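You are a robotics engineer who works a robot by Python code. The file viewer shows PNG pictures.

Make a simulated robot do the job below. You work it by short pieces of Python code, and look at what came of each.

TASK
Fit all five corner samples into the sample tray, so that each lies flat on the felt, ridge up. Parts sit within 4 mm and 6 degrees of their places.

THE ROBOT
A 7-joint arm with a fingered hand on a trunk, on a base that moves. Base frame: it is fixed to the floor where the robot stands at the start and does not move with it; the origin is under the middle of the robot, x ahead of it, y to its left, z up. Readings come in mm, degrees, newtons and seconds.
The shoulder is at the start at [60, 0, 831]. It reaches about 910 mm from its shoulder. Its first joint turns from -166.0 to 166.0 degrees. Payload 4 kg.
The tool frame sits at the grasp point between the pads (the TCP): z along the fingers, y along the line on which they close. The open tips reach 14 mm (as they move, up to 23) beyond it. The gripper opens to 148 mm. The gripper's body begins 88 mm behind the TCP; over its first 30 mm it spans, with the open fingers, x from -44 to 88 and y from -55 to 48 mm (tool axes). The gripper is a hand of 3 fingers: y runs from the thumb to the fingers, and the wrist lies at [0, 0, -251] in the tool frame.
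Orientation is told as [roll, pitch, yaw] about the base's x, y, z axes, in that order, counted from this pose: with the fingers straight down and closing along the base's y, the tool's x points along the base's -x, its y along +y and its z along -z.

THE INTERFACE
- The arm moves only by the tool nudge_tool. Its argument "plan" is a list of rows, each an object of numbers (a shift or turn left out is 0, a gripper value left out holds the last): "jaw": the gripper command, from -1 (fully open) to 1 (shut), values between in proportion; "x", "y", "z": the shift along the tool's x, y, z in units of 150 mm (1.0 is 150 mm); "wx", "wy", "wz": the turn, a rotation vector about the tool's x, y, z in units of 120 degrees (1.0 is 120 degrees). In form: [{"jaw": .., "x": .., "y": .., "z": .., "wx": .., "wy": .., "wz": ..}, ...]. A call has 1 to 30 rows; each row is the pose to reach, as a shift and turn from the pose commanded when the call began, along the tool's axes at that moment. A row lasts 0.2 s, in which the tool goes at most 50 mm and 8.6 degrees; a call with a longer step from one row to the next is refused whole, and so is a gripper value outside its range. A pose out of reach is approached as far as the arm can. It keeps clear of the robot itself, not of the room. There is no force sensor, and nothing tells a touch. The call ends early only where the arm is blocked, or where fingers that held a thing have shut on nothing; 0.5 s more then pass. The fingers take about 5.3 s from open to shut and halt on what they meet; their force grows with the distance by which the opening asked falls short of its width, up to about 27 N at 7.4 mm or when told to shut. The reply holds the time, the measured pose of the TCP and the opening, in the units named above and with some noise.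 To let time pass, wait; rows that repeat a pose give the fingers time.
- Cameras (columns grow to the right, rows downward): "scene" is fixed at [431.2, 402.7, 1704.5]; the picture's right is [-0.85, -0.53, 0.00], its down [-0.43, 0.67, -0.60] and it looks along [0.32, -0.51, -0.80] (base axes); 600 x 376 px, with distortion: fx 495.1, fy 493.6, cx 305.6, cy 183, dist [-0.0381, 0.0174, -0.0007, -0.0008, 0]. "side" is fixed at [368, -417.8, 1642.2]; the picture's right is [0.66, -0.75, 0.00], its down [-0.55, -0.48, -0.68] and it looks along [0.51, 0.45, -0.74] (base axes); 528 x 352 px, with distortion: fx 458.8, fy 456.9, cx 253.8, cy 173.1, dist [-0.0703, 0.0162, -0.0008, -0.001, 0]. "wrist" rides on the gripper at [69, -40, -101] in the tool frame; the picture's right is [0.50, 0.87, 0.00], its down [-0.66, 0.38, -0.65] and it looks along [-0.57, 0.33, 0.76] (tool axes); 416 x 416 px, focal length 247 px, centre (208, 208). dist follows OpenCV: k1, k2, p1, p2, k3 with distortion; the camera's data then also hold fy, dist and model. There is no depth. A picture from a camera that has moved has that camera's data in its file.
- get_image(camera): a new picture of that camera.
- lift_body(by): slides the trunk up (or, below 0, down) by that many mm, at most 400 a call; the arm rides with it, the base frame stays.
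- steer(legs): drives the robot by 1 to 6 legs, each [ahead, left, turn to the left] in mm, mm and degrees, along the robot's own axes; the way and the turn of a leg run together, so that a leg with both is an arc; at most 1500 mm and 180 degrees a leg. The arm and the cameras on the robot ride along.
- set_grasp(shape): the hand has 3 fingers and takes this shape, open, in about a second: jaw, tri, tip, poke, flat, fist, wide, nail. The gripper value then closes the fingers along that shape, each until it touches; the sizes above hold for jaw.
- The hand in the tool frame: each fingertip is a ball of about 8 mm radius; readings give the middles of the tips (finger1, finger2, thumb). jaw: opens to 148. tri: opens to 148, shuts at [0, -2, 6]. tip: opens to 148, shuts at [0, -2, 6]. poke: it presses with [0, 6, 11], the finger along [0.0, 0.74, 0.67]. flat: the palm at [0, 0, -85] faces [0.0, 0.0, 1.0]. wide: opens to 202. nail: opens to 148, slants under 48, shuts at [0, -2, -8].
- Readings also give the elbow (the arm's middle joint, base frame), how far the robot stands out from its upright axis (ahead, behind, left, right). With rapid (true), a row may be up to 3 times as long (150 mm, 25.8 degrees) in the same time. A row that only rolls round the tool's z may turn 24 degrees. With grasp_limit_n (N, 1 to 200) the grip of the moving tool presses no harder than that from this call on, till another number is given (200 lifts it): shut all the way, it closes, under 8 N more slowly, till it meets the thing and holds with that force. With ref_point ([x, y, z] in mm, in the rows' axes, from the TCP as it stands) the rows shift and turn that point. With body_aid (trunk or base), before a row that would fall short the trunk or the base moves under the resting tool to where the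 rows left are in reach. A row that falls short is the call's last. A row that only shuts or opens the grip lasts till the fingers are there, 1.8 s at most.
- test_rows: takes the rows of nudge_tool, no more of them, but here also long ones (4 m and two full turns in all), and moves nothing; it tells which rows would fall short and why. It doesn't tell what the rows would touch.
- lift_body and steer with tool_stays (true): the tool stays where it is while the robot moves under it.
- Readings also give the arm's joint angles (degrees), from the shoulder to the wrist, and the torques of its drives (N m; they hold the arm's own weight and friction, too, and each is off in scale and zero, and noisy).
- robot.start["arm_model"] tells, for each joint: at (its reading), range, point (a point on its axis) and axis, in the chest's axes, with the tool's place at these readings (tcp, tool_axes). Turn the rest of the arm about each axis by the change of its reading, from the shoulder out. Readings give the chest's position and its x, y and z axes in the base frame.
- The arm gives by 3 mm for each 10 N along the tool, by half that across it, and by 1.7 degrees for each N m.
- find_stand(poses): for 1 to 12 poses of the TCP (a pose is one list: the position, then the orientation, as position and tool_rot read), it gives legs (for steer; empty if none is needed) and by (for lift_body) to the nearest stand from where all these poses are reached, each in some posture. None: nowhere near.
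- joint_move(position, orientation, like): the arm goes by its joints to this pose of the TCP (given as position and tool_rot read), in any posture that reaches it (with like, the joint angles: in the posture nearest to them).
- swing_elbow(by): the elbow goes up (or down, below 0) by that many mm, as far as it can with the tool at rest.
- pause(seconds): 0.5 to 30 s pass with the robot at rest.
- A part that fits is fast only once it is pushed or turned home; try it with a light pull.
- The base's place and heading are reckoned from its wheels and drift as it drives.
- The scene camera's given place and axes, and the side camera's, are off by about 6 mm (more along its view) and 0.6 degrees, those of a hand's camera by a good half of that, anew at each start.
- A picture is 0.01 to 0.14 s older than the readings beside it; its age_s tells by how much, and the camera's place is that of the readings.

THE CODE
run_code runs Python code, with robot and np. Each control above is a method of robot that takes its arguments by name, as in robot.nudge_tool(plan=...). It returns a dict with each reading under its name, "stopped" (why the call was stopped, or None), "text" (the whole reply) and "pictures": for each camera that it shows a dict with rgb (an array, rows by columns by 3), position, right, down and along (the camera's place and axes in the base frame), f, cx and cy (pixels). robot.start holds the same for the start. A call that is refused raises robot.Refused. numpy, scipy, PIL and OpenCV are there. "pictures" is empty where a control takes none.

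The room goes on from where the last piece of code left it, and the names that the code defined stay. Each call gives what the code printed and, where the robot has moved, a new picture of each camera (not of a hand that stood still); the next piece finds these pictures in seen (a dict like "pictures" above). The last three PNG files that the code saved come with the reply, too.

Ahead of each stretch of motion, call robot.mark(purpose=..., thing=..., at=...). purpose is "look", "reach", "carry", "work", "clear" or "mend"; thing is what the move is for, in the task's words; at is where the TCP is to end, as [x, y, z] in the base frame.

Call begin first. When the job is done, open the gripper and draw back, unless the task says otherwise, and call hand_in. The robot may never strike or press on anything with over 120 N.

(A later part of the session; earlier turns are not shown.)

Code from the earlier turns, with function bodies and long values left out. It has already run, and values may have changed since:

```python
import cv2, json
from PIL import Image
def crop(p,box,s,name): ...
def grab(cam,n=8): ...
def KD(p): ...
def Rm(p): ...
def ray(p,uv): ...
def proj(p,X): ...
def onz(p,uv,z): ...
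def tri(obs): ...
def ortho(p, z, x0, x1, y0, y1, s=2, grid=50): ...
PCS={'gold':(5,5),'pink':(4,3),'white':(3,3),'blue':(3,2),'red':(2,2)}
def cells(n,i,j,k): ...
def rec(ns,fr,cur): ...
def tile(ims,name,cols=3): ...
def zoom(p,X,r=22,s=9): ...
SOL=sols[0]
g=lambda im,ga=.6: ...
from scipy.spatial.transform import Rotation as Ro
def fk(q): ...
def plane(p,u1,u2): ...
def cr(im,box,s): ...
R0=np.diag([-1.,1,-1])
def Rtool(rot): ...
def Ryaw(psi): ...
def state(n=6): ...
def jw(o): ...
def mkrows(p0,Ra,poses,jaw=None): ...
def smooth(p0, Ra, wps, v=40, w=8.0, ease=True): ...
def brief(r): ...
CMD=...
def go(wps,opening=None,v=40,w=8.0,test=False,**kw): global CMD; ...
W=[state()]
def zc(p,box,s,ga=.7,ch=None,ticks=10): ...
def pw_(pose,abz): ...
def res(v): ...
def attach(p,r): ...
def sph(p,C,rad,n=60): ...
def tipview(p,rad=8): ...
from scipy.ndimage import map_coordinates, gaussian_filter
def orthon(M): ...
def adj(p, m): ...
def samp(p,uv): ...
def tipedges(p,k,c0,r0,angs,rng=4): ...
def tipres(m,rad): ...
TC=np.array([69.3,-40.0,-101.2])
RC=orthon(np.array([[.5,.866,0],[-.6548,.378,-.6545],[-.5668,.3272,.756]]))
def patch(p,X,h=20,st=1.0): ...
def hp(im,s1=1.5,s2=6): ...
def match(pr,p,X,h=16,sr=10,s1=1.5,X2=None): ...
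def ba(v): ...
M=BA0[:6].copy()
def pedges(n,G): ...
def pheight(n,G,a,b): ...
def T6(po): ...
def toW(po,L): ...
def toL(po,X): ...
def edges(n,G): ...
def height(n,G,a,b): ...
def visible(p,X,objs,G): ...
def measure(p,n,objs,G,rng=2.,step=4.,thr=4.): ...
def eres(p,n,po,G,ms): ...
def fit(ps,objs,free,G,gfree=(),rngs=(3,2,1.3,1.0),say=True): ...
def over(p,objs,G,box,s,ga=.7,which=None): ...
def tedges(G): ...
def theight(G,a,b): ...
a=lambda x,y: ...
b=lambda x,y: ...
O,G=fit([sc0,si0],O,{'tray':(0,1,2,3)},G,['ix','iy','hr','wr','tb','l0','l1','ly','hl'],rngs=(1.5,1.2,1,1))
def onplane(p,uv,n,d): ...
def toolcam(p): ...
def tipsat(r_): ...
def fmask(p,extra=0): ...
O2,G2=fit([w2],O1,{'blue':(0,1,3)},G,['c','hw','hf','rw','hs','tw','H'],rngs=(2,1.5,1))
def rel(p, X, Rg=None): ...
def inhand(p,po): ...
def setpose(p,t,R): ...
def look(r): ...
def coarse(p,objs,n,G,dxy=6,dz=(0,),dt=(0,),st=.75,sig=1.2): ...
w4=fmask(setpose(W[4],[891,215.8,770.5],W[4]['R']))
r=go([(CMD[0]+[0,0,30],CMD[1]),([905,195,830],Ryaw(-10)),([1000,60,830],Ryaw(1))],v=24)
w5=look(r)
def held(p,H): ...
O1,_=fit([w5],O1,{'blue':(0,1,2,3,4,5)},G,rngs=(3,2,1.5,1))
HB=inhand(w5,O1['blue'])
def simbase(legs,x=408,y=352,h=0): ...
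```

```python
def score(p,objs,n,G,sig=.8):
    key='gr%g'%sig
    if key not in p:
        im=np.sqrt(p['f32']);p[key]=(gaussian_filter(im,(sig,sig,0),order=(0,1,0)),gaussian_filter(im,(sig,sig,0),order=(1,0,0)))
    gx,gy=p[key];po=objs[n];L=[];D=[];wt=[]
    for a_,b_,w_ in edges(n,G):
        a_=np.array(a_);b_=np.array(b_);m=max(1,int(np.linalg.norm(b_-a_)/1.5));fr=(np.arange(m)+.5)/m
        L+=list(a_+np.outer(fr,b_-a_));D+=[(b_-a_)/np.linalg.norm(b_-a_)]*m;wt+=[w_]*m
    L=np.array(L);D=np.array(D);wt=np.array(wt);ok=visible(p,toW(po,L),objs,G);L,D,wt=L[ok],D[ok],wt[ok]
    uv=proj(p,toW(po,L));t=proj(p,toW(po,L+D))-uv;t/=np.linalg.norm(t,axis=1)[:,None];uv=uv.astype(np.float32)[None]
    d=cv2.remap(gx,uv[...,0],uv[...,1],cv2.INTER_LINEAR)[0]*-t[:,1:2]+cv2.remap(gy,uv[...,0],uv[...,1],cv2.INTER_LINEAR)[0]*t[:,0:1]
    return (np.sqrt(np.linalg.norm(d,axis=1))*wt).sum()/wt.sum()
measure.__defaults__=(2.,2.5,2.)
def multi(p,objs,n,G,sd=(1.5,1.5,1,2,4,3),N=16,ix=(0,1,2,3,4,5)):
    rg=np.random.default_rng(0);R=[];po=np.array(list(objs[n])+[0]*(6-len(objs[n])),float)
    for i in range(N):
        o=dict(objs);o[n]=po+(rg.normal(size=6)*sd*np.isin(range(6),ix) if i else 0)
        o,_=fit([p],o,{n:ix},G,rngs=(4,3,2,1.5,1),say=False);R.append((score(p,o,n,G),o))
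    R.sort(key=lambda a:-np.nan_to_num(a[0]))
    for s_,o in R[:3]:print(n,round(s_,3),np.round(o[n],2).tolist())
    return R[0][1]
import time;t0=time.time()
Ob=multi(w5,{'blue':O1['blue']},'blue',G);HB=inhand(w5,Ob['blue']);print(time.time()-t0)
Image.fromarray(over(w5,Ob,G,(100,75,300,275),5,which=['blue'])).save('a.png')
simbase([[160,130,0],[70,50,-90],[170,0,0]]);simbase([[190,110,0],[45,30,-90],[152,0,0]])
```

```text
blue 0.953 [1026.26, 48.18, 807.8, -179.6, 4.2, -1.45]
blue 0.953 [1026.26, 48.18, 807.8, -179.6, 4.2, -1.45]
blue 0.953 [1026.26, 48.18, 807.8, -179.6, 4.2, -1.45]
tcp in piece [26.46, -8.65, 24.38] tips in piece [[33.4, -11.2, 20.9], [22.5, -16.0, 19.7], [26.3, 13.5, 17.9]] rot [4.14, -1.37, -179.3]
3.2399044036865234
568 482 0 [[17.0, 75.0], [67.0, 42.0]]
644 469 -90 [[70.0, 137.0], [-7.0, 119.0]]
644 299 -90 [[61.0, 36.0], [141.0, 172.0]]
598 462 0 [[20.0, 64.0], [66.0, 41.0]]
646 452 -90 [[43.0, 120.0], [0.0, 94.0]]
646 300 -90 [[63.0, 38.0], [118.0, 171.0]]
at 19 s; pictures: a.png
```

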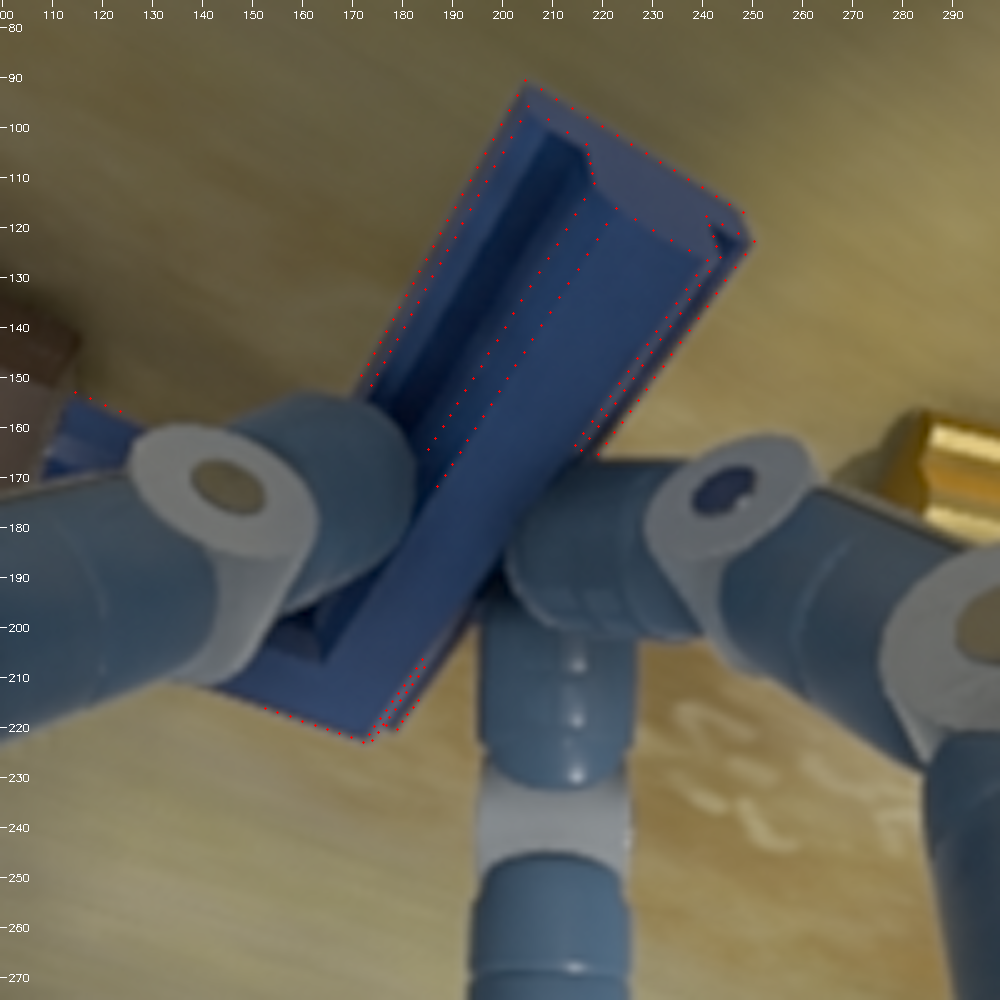

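```python
r=robot.pause(seconds=1.0);brief(r)
w6=look(r)
Ob=multi(w6,{'blue':held(w6,HB)},'blue',G,N=6);HB=inhand(w6,Ob['blue'])
tile([zc(w5,(100,75,300,275),3),zc(w6,(100,75,300,275),3)],'a.png',2)
```

```text
{'stopped': None, 't': 20.3, 'position': [999.9, 58.9, 832.0], 'tool_rot': [-0.2, 0.0, 1.2], 'opening': 17.7, 'fingertips': [[7.0, 2.4, 3.5], [-3.9, 6.9, 5.3], [0.3, -22.6, 4.8]], 'joint angles': [25.7, 60.5, -5.6, 60.2, 5.6, 59.5, -122.6], 'chest position': [407.2, 349.8, 1080.9]}
view 6 tcp [1000.1, 58.97, 831.99] [-0.13, -0.0, 1.2] cam-read [ 0.7  0.2 -0. ] tcp-cmd [ 0.1 -1.   2. ]
blue 0.957 [1026.1, 48.7, 807.72, -179.6, 4.3, -1.3]
blue 0.957 [1026.1, 48.71, 807.73, -179.6, 4.32, -1.29]
blue 0.957 [1026.1, 48.71, 807.73, -179.6, 4.32, -1.29]
tcp in piece [26.47, -8.64, 24.39] tips in piece [[33.4, -11.2, 20.9], [22.5, -16.0, 19.7], [26.3, 13.6, 18.0]] rot [4.16, -1.36, -179.3]
at 20 s; pictures: scene, wrist, side, a.png
```

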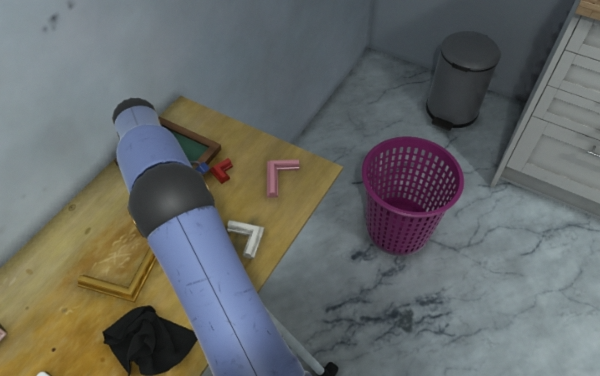

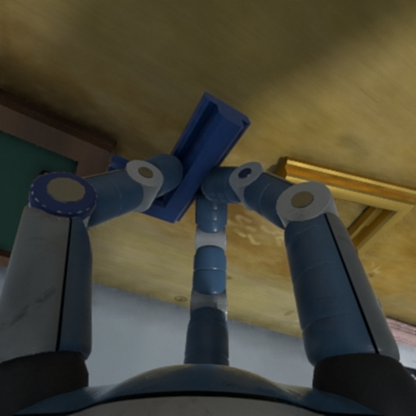

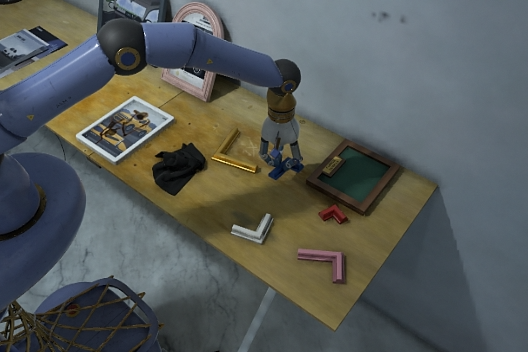

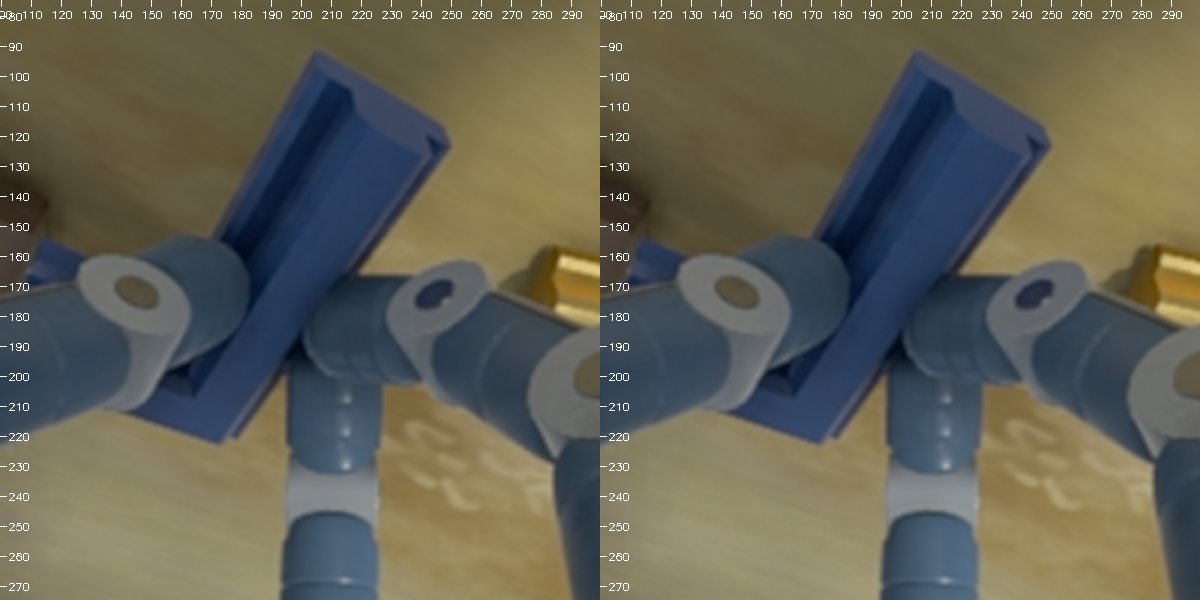

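```python
simbase([[180,140,0],[55,35,-90],[175,0,0]])
robot.mark(purpose='carry',thing='blue corner sample',at=[1000,60,830])
r=robot.lift_body(by=30,tool_stays=True);brief(r)
if not r['stopped'] and r['opening']>15:
    r=robot.steer(legs=[[180,140,0],[55,35,-90],[175,0,0]],tool_stays=True);print(r['text'])
```

```text
588 492 0 [[17.0, 73.0], [66.0, 41.0]]
645 479 -90 [[67.0, 149.0], [-11.0, 125.0]]
645 304 -90 [[66.0, 41.0], [152.0, 174.0]]
{'stopped': None, 't': 21.4, 'position': [1000.0, 58.8, 832.2], 'tool_rot': [-0.2, 0.0, 1.2], 'opening': 17.7, 'fingertips': [[7.0, 2.4, 3.5], [-3.9, 6.9, 5.3], [0.3, -22.6, 4.8]], 'joint angles': [25.0, 63.3, -6.9, 59.8, 7.3, 57.2, -123.4], 'chest position': [407.1, 348.9, 1109.8]}
t: 43.0
position: [979.9, 39.7, 833.5]
tool_rot: [0.0, -0.3, -2.2]
opening: 15.5
shape: jaw
fingertips: [[7.5, 4.9, 3.8], [-3.9, 6.9, 5.3], [-0.3, -20.8, 5.7]]
joint angles: [-53.8, 36.5, 10.2, 119.5, -14.2, 25.0, -105.8]
joint torques: [-1.34, -13.27, 0.51, -3.14, -0.08, -0.18, 0.09]
elbow: [822.6, 99.3, 1360.4]
trunk travel left (down, up): [-547.0, 43.0]
robot x, y, heading: [645.0, 302.1, -92.6]
stands out: [307.0, 332.0, 403.0, 299.0]
chest position: [643.0, 299.1, 1110.9]
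chest axes: [[-0.0496, -0.9988, -0.0002], [0.9988, -0.0496, -0.0002], [0.0002, -0.0002, 1.0]]
at 43 s; pictures: scene, wrist, side
```

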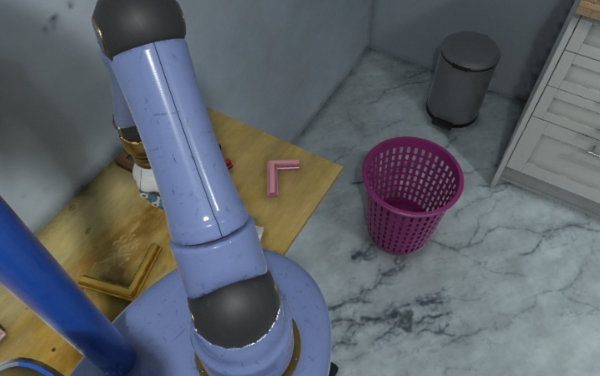

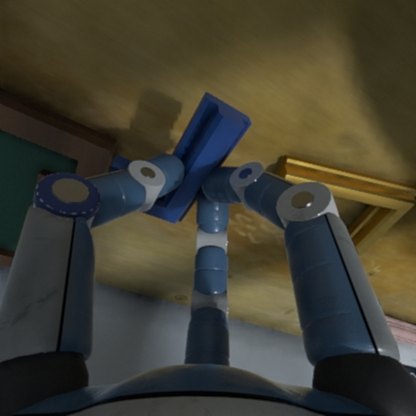

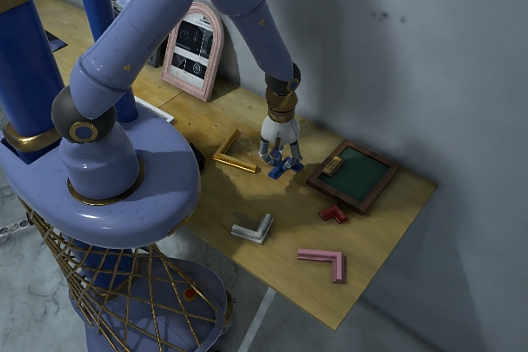

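```python
CMD=[np.array(r['position'])-[0,0,1.5],Ryaw(-2.3)]
w7=look(r)
Ob=multi(w7,{'blue':held(w7,HB)},'blue',G,N=6);HB=inhand(w7,Ob['blue'])
def xf(po,T):
    po=np.array(list(po)+[0]*(6-len(po)),float);R=Ro.from_euler('z',T[3],degrees=True).as_matrix();return np.r_[R@po[:3]+T[:3],po[3]+T[3],po[4:]]
def xfcam(p,T):
    q=dict(p);R=Ro.from_euler('z',T[3],degrees=True).as_matrix();q['position']=R@p['position']+T[:3]
    for k in('right','down','along'):q[k]=R@p[k]
    return q
def between(a,b):
    t=b[3]-a[3];R=Ro.from_euler('z',t,degrees=True).as_matrix();return np.r_[np.array(b[:3])-R@np.array(a[:3]),t]
T=between([1000,58.8,832,1.2],[979.9,39.7,832,-2.2])
Oold={k:np.array(v) for k,v in O.items()}
N_={k:xf(v,T) for k,v in Oold.items()};N_['blue']=Ob['blue']
N_=coarse(w7,N_,'tray',G,14,(0,),(-1.5,0,1.5),1.5);N_=coarse(w7,N_,'gold',G,14,(0,),(-1.5,0,1.5),1.5)
N_,_=fit([w7],N_,{'tray':(0,1,3),'gold':(0,1,3)},G);print(xf(Oold['tray'],T),xf(Oold['gold'],T))
Image.fromarray(over(w7,N_,G,(0,50,416,320),3)).save('a.png')
sd_=grab('side',4);Image.fromarray(zc(sd_,(0,0,330,352),3,.7,ticks=50)).save('b.png')
```

```text
view 7 tcp [980.08, 39.77, 833.49] [0.01, -0.22, -2.12] cam-read [ 0.6  0.2 -0. ] tcp-cmd [0.2 0.1 1.5]
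blue 1.053 [1005.42, 29.29, 808.95, 177.75, 2.87, -1.35]
blue 1.053 [1005.42, 29.29, 808.95, 177.75, 2.87, -1.35]
blue 1.053 [1005.42, 29.29, 808.95, 177.75, 2.87, -1.35]
tcp in piece [26.3, -8.26, 24.37] tips in piece [[33.7, -13.3, 20.6], [22.3, -15.4, 19.5], [25.8, 12.2, 17.6]] rot [2.88, -1.57, -179.95]
{'tray': [1117.25, -104.47, 761.69, -0.57, 0.0, 0.0], 'gold': [958.49, 222.08, 749.5, -77.55, 0.0, 0.0]} {} n 115 mad 0.06
[1116.3 -105.7  761.7   -0.8    0.     0. ] [954.9 223.3 749.5 -76.8   0.    0. ]
at 43 s; pictures: a.png, b.png
```

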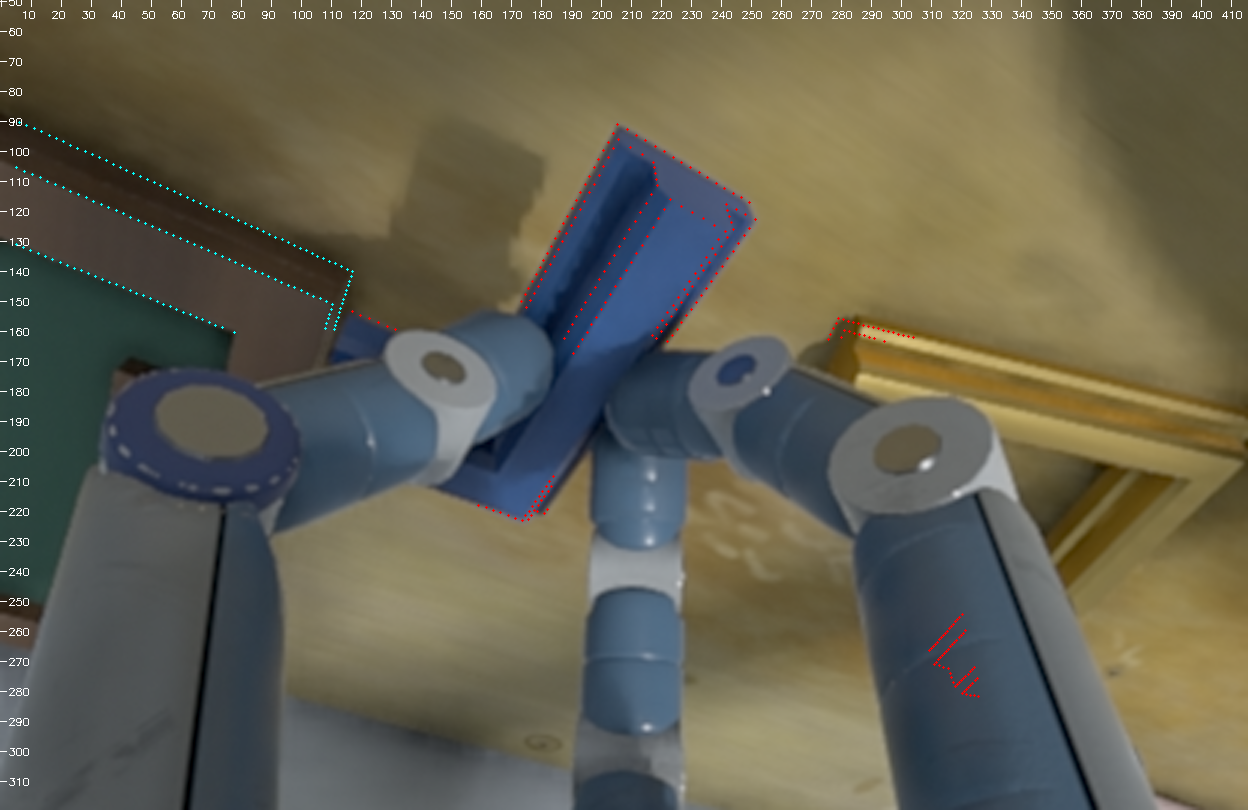

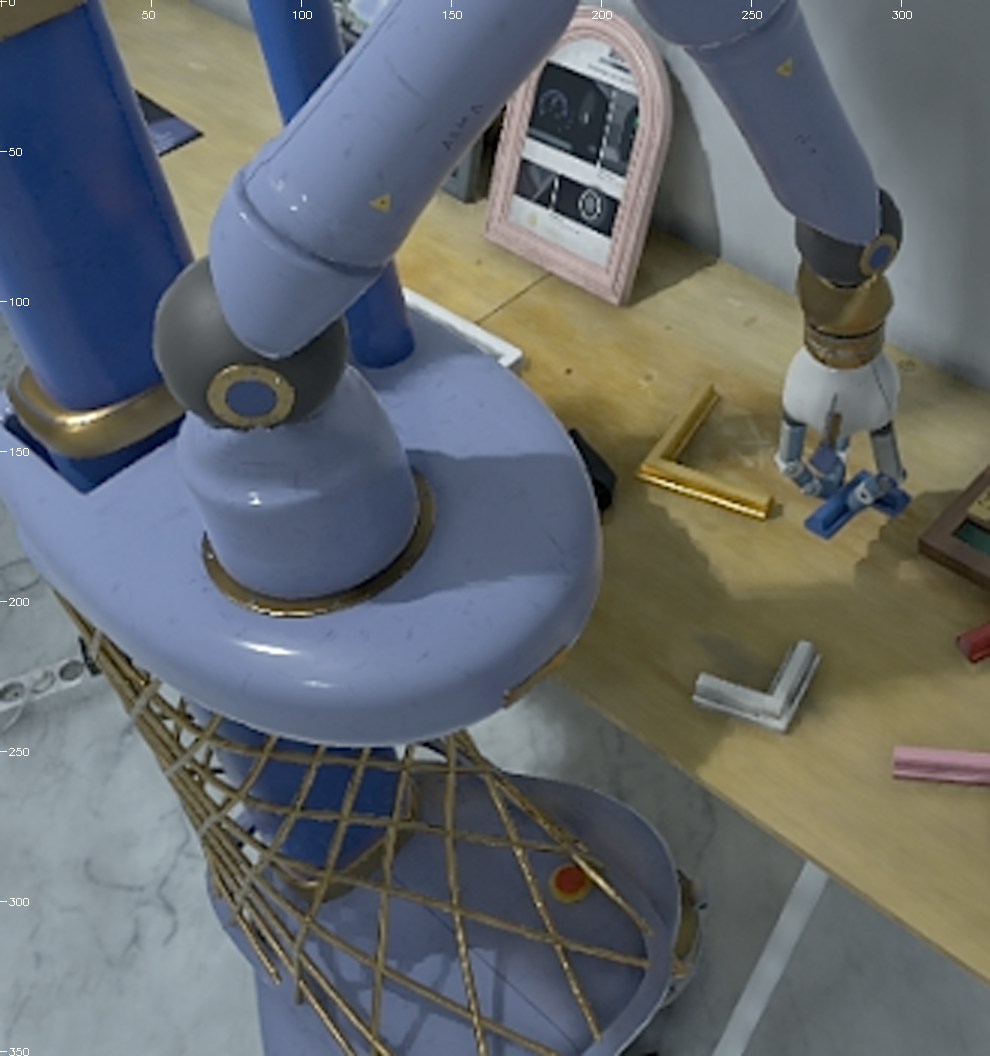

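```python
def fmask(p,extra=0):
    tc=toolcam(p);m=np.zeros((416,416),np.uint8)
    for k,t in enumerate(p['tips']):
        r_=np.hypot(*t[:2]);e=np.array([[.866,.5],[-.866,.5],[0,-1]][k]);rk=50+r_*.27;off=t[:2]-e*r_
        ch=[(r_,t[2]+2,10.5,1),(r_+(15 if k<2 else 10),-9 if k<2 else -12,13,.8),(rk,-42,14.5,.5),(40,-80,13,0)]
        for a_,b_ in zip(ch[:-1],ch[1:]):
            for s_ in np.linspace(0,1,10):
                c=np.array(a_)*(1-s_)+np.array(b_)*s_
                cv2.fillConvexPoly(m,np.clip(sph(tc,np.r_[e*c[0]+off*c[3],c[1]],c[2]+extra-(2*np.sin(np.pi*s_) if a_[3]<1 else 0),24),-2000,2000).round().astype(np.int32),1)
    m[345:]=1;p['mask']=m;return p
T=between(Oold['tray'],N_['tray']);O={k:xf(v,T) for k,v in Oold.items()};O['blue']=N_['blue']
def target(n,d=(0,0,0),tray=None):
    i,j,k=SOL[n];tr=O['tray'] if tray is None else tray
    return np.r_[toW(tr,[[(i-2.5)*G['c']+d[0],(j-2)*G['c']+d[1],d[2]]])[0],tr[3]+90*k,0,0]
def toolfor(po,H):
    t,R=T6(po);Rt=R@H[1].T;return t-Rt@H[0],Rt
X,Rg=toolfor(target('blue',(0,-2,15)),HB);print(X)
robot.mark(purpose='carry',thing='blue corner sample',at=toolfor(target('blue'),HB)[0].round(1).tolist())
e=rel(w7,X,Rg)
r=go([(e[0]+[-12,12,18],e[1]),e],v=22)
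w8=look(r)
O['blue']=held(w8,HB)
O=multi(w8,O,'blue',G,N=4);HB=inhand(w8,O['blue'])
O=coarse(w8,O,'tray',G,5,(0,),(-.5,0,.5));O,_=fit([w8],O,{'tray':(0,1,3)},G)
Image.fromarray(over(w8,O,G,(0,0,416,340),3)).save('a.png');Image.fromarray(zc(w8,(0,0,416,340),3,.6)).save('b.png')
```

```text
[1104.4  -71.8  801.1]
{'stopped': None, 't': 45.4, 'position': [1106.5, -71.1, 801.6], 'tool_rot': [3.1, -1.6, -0.4], 'opening': 15.4, 'fingertips': [[7.5, 4.9, 3.8], [-3.9, 6.9, 5.3], [-0.3, -20.8, 5.7]], 'joint angles': [-48.3, 60.1, 15.5, 75.9, -13.9, 46.3, -116.6], 'chest position': [643.1, 299.3, 1110.9]}
view 8 tcp [1106.32, -71.3, 801.54] [3.08, -1.54, -0.32] cam-read [-0.6 -0.7 -0.2] tcp-cmd [2.1 0.6 2. ]
blue 0.931 [1131.82, -79.95, 778.14, 179.82, -0.21, -0.68]
blue 0.931 [1131.82, -79.95, 778.14, 179.82, -0.21, -0.68]
blue 0.764 [1130.96, -77.49, 778.53, 178.42, -7.69, -3.68]
tcp in piece [25.8, -8.66, 23.07] tips in piece [[33.1, -13.8, 19.2], [21.7, -15.8, 18.3], [25.3, 11.8, 16.3]] rot [2.87, -2.22, 179.86]
{'tray': [1118.39, -103.82, 761.69, -0.49, 0.0, 0.0]} {} n 265 mad 0.29
at 45 s; pictures: scene, wrist, side, a.png, b.png
```

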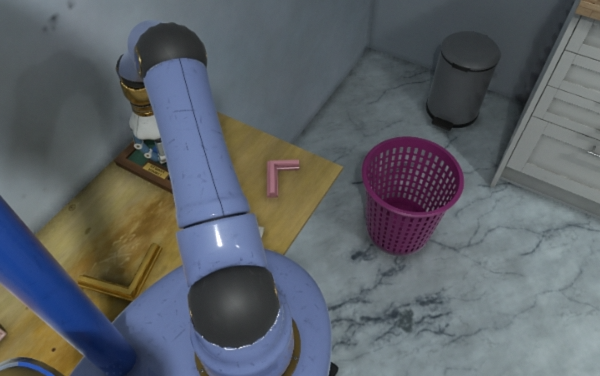

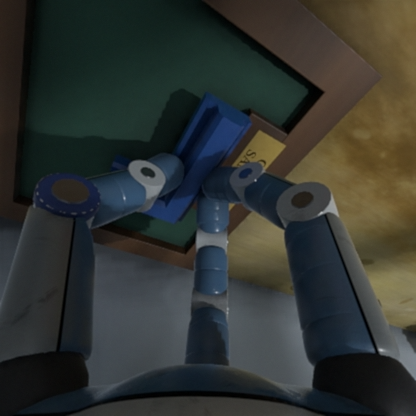

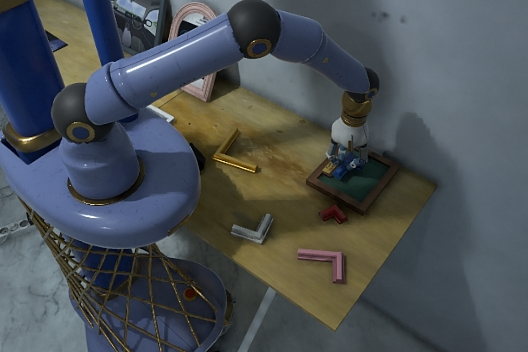

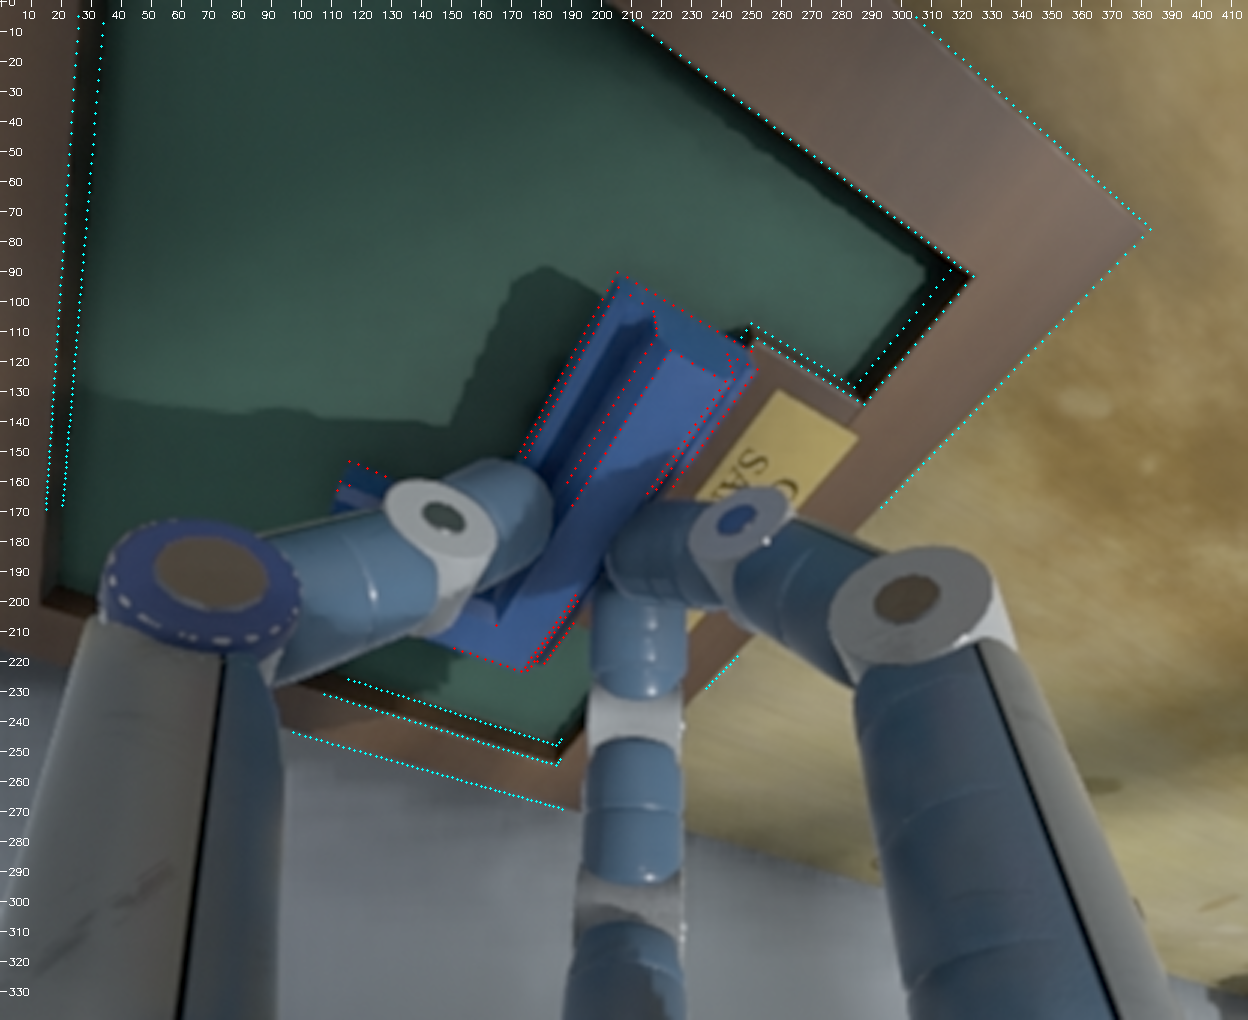

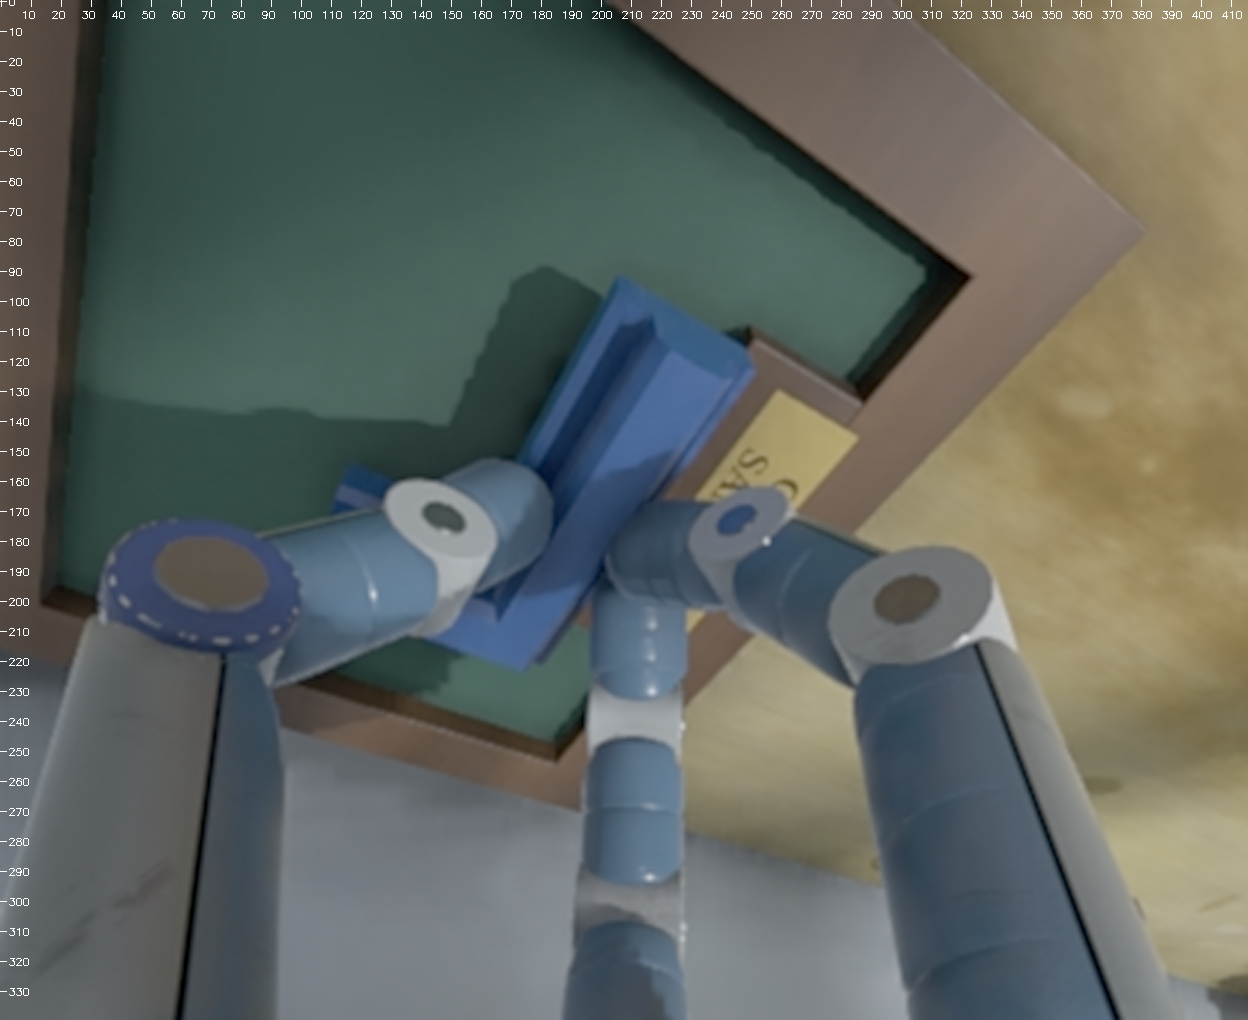

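```python
G.update(l0=-51,l1=25)
def gam(p,ga=.6):
    q=dict(p);q['f32']=(255*(p['f32']/255)**ga).astype(np.float32);q.pop('sp',None);return q
O1,G1=fit([w8],O,{'tray':(0,1,3,4,5)},G,['ix','iy','hr','wr','l0','ly'],rngs=(3,2.5,2,1.5,1))
print(G1['ix']-G1['iy'])
bx=[(235,80,335,140),(0,160,100,220),(130,215,230,275),(0,0,100,60)]
tile([over(w8,O1,G1,b_,6,.5) for b_ in bx],'a.png',2);tile([zc(w8,b_,6,.45) for b_ in bx],'b.png',2)
```

```text
{'tray': [1117.89, -103.92, 761.69, -0.53, 0.07, 0.1]} {'ix': 77.94, 'iy': 65.04, 'hr': 7.6, 'wr': 19.32, 'l0': -51.21, 'ly': 42.35} n 279 mad 0.08
12.893278978728844
at 45 s; pictures: a.png, b.png
```

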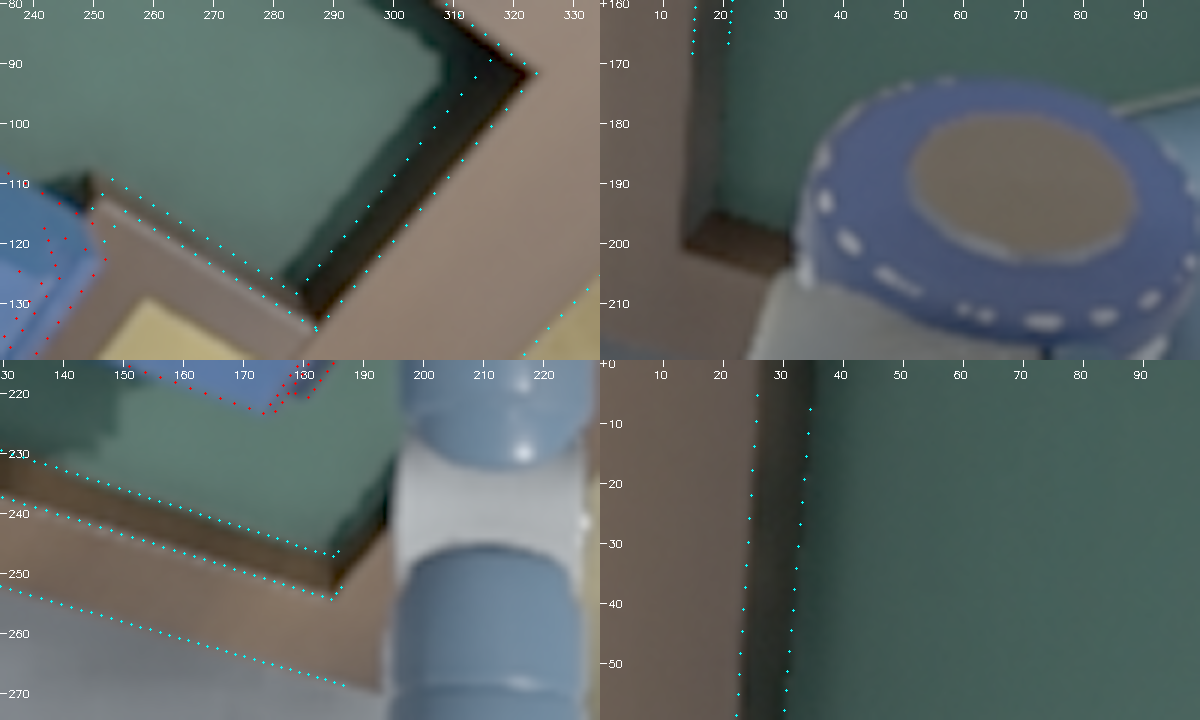

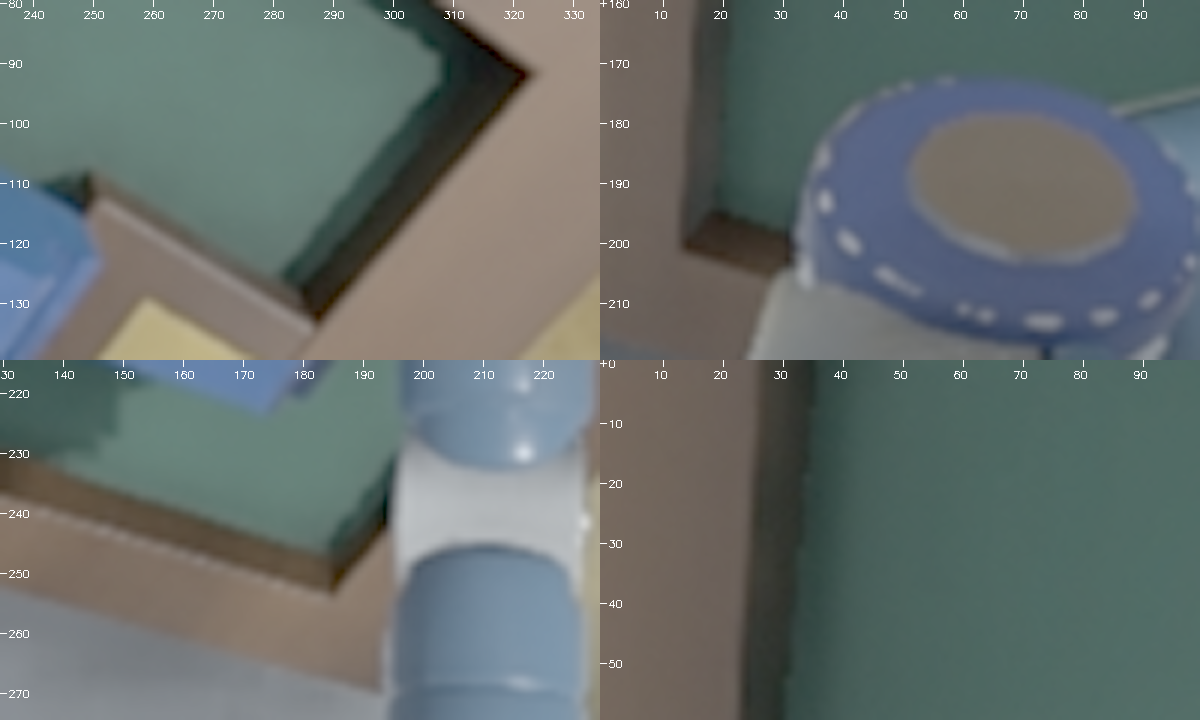

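```python
G.update(ix=79.25,iy=66.1,l0=-52.06,l1=25.8,ly=39.85,hr=7.7,hl=7.7,wr=19.65,tb=11)
O,G=fit([w8],O1,{'tray':(0,1,2,3,4,5)},G,['wr','hr'],rngs=(4,3,2,1.5,1))
def relpo(po,ref):
    t,R=T6(po);t0,R0_=T6(ref);e=Ro.from_matrix(R0_.T@R).as_euler('xyz',degrees=True);return np.r_[R0_.T@(t-t0),e[2],e[0],e[1]]
def err(n,O,say=True):
    A,B=PCS[n];c=G['c'];L=np.array([[0,0,0],[(A-1)*c,0,0],[0,(B-1)*c,0.]])
    e=toL(O['tray'],toW(O[n],L))-toL(O['tray'],toW(target(n,tray=np.r_[O['tray'][:4],0,0]),L))
    e[:,2]=toL(O['tray'],toW(O[n],L))[:,2]
    rp=relpo(O[n],O['tray']);dy=(rp[3]-90*SOL[n][2]+180)%360-180
    if say:print(n,'offset corner/A/B',np.round(e,2).tolist(),'yaw',round(dy,2),'tilt',np.round(rp[4:],2).tolist())
    return e
err('blue',O)
X,Rg=toolfor(target('blue',(0,-1,0.5)),HB)
r=go([rel(w8,X,Rg)],v=7)
w9=look(r)
O['blue']=held(w9,HB)
O,_=fit([w9],O,{'tray':(0,1,2,3,4,5)},G,rngs=(4,3,2,1.5,1))
O=multi(w9,O,'blue',G,N=4);HB=inhand(w9,O['blue']);err('blue',O)
Image.fromarray(over(w9,O,G,(90,60,340,280),5,.55)).save('a.png')
```

```text
{'tray': [1119.28, -103.74, 759.42, -0.54, 0.02, 0.11]} {'wr': 19.63, 'hr': 7.77} n 281 mad 0.09
blue offset corner/A/B [[-0.86, -2.35, 18.73], [-0.86, -2.68, 19.25], [-0.69, -2.35, 18.64]] yaw 0.37 tilt [-0.18, -0.57]
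{'stopped': None, 't': 46.5, 'position': [1106.9, -69.3, 784.9], 'tool_rot': [2.8, -2.3, -0.8], 'opening': 15.4, 'fingertips': [[7.5, 4.9, 3.8], [-4.5, 8.2, 5.2], [-0.3, -20.8, 5.7]], 'joint angles': [-48.4, 61.7, 15.3, 76.3, -14.3, 43.6, -115.9], 'chest position': [642.7, 299.6, 1111.1]}
!! t: 46.5
position: [1106.9, -69.3, 784.9]
tool_rot: [2.8, -2.3, -0.8]
opening: 15.4
shape: jaw
fingertips: [[7.5, 4.9, 3.8], [-4.5, 8.2, 5.2], [-0.3, -20.8, 5.7]]
joint angles: [-48.4, 61.7, 15.3, 76.3, -14.3, 43.6, -115.9]
joint torques: [-0.96, -16.15, 0.94, -2.76, -0.11, -0.21, 0.09]
elbow: [870.2, 26.6, 1242.5]
joints allow a turn about the tool's z of: [330.0, -80.0]
trunk travel left (down, up): [-547.0, 43.0]
robot x, y, heading: [644.9, 302.2, -92.6]
stands out: [414.0, 332.0, 529.0, 299.0]
chest position: [642.7, 299.6, 1111.1]
chest axes: [[-0.0496, -0.9988, 0.0002], [0.9988, -0.0496, 0.0002], [-0.0002, 0.0002, 1.0]]
view 9 tcp [1106.74, -69.51, 784.8] [2.83, -2.29, -0.76] cam-read [-0.5 -0.7 -0.3] tcp-cmd [1.9 0.8 3.8]
{'tray': [1119.1, -103.57, 759.77, -0.54, -0.29, 0.07]} {} n 267 mad 0.11
blue 0.99 [1132.45, -77.91, 761.32, 179.58, -0.82, -0.81]
blue 0.99 [1132.45, -77.91, 761.32, 179.58, -0.82, -0.81]
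blue 0.866 [1133.1, -79.77, 760.57, 176.17, 8.03, 0.59]
tcp in piece [26.1, -8.53, 22.99] tips in piece [[33.4, -13.6, 19.0], [21.3, -16.9, 18.3], [25.6, 12.1, 16.6]] rot [2.01, -3.11, 179.71]
blue offset corner/A/B [[-0.03, -0.48, 1.69], [-0.03, -0.6, 2.37], [0.02, -0.48, 1.18]] yaw 0.13 tilt [-1.11, -0.74]
at 47 s; pictures: scene, wrist, side, a.png
```

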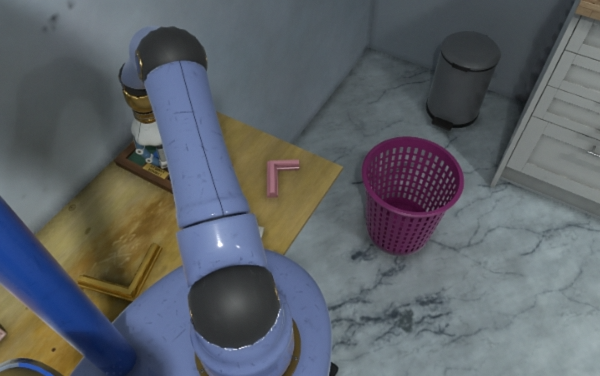

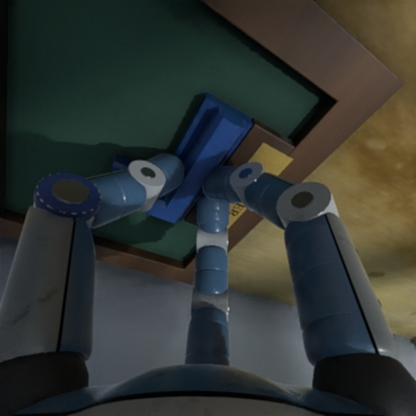

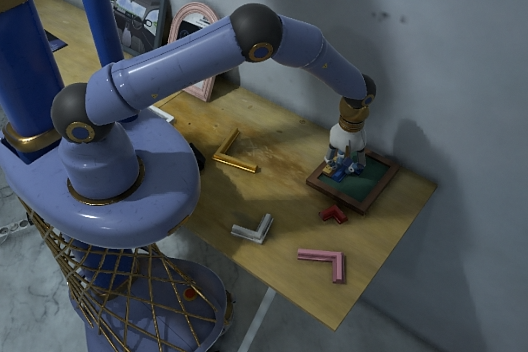

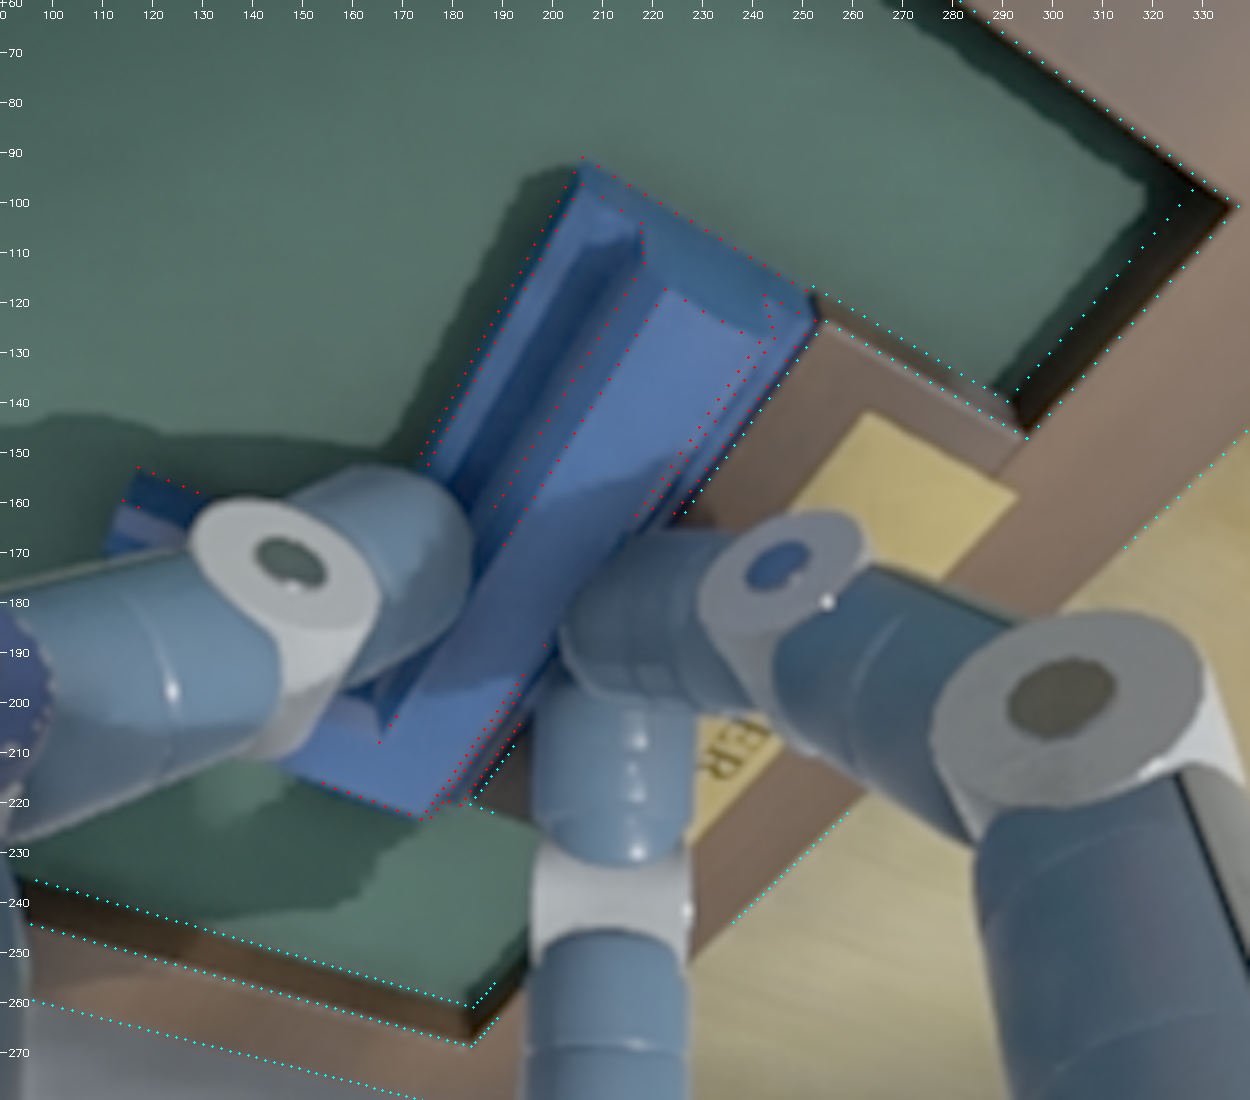

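```python
r=go([(CMD[0]+[-.2,.4,-1.5],CMD[1])])
robot.mark(purpose='clear',thing='blue corner sample',at=(CMD[0]+[0,0,20]).round(1).tolist())
def grip(o,n=3,**kw):
    r=robot.nudge_tool(plan=[{'jaw':jw(o)}]*n,**kw);brief(r);return r
r=grip(34)
w10=look(r)
O,_=fit([w10],O,{'tray':(0,1,2,3,4,5)},G,rngs=(4,3,2,1.5,1))
def ontray(n,O,d=(0,0,0)):
    i,j,k=SOL[n];t,R=T6(O['tray']);e=Ro.from_matrix(R@Ro.from_euler('z',90*k,degrees=True).as_matrix()).as_euler('xyz',degrees=True)
    return np.r_[target(n,d,O['tray'])[:3],e[2],e[0],e[1]]
O['blue']=ontray('blue',O)
O=multi(w10,O,'blue',G,N=6,ix=(0,1,3));inhand(w10,O['blue']);err('blue',O)
O1,_=fit([w10],O,{'blue':range(6)},G,rngs=(1.5,1));err('blue',O1)
Image.fromarray(over(w10,O,G,(90,60,340,280),5,.55)).save('a.png')
```

```text
{'stopped': None, 't': 46.9, 'position': [1106.9, -69.2, 784.7], 'tool_rot': [2.7, -2.3, -0.8], 'opening': 15.5, 'fingertips': [[7.5, 4.9, 3.8], [-4.5, 8.2, 5.2], [-0.3, -20.8, 5.7]], 'joint angles': [-48.5, 61.6, 15.3, 76.5, -14.3, 43.5, -115.8], 'chest position': [642.7, 299.6, 1111.0]}
!! t: 46.9
position: [1106.9, -69.2, 784.7]
tool_rot: [2.7, -2.3, -0.8]
opening: 15.5
shape: jaw
fingertips: [[7.5, 4.9, 3.8], [-4.5, 8.2, 5.2], [-0.3, -20.8, 5.7]]
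joint angles: [-48.5, 61.6, 15.3, 76.5, -14.3, 43.5, -115.8]
joint torques: [-1.65, -14.73, 0.94, -1.92, 0.01, 0.05, 0.1]
elbow: [870.2, 26.6, 1242.5]
joints allow a turn about the tool's z of: [330.0, -80.0]
trunk travel left (down, up): [-547.0, 43.0]
robot x, y, heading: [645.0, 302.2, -92.6]
stands out: [414.0, 332.0, 529.0, 299.0]
chest position: [642.7, 299.6, 1111.0]
chest axes: [[-0.0496, -0.9988, 0.0002], [0.9988, -0.0496, 0.0002], [-0.0002, 0.0002, 1.0]]
{'stopped': None, 't': 48.6, 'position': [1107.7, -69.4, 784.2], 'tool_rot': [2.8, -2.2, -0.8], 'opening': 35.7, 'fingertips': [[20.0, 12.0, 5.7], [-22.2, 12.4, 5.4], [-0.1, -26.8, 6.0]], 'joint angles': [-48.5, 61.7, 15.3, 76.2, -14.3, 43.8, -115.8], 'chest position': [642.9, 299.5, 1110.9]}
view 10 tcp [1107.46, -69.48, 784.32] [2.75, -2.15, -0.79] cam-read [-0.8 -0.3  0.4] tcp-cmd [2.8 0.4 4.8]
{'tray': [1119.28, -104.01, 759.79, -0.66, 0.11, 0.13]} {} n 278 mad 0.11
blue 0.942 [1133.93, -77.07, 759.81, 179.11, -0.11, -0.13]
blue 0.942 [1133.93, -77.07, 759.81, 179.11, -0.11, -0.13]
blue 0.942 [1133.93, -77.07, 759.81, 179.11, -0.11, -0.13]
tcp in piece [26.64, -7.22, 24.44] tips in piece [[46.4, -19.4, 18.5], [4.3, -19.9, 20.5], [26.2, 19.3, 17.2]] rot [2.64, -2.28, -179.89]
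blue offset corner/A/B [[1.21, 0.84, 0.0], [1.21, 1.05, 0.0], [1.11, 0.84, 0.0]] yaw -0.23 tilt [-0.0, 0.0]
{'blue': [1132.92, -77.5, 761.3, 179.11, -0.73, -0.75]} {} n 165 mad 0.07
blue offset corner/A/B [[0.2, 0.4, 1.49], [0.21, 0.62, 2.06], [0.09, 0.41, 1.2]] yaw -0.23 tilt [-0.62, -0.62]
at 49 s; pictures: scene, wrist, side, a.png
```

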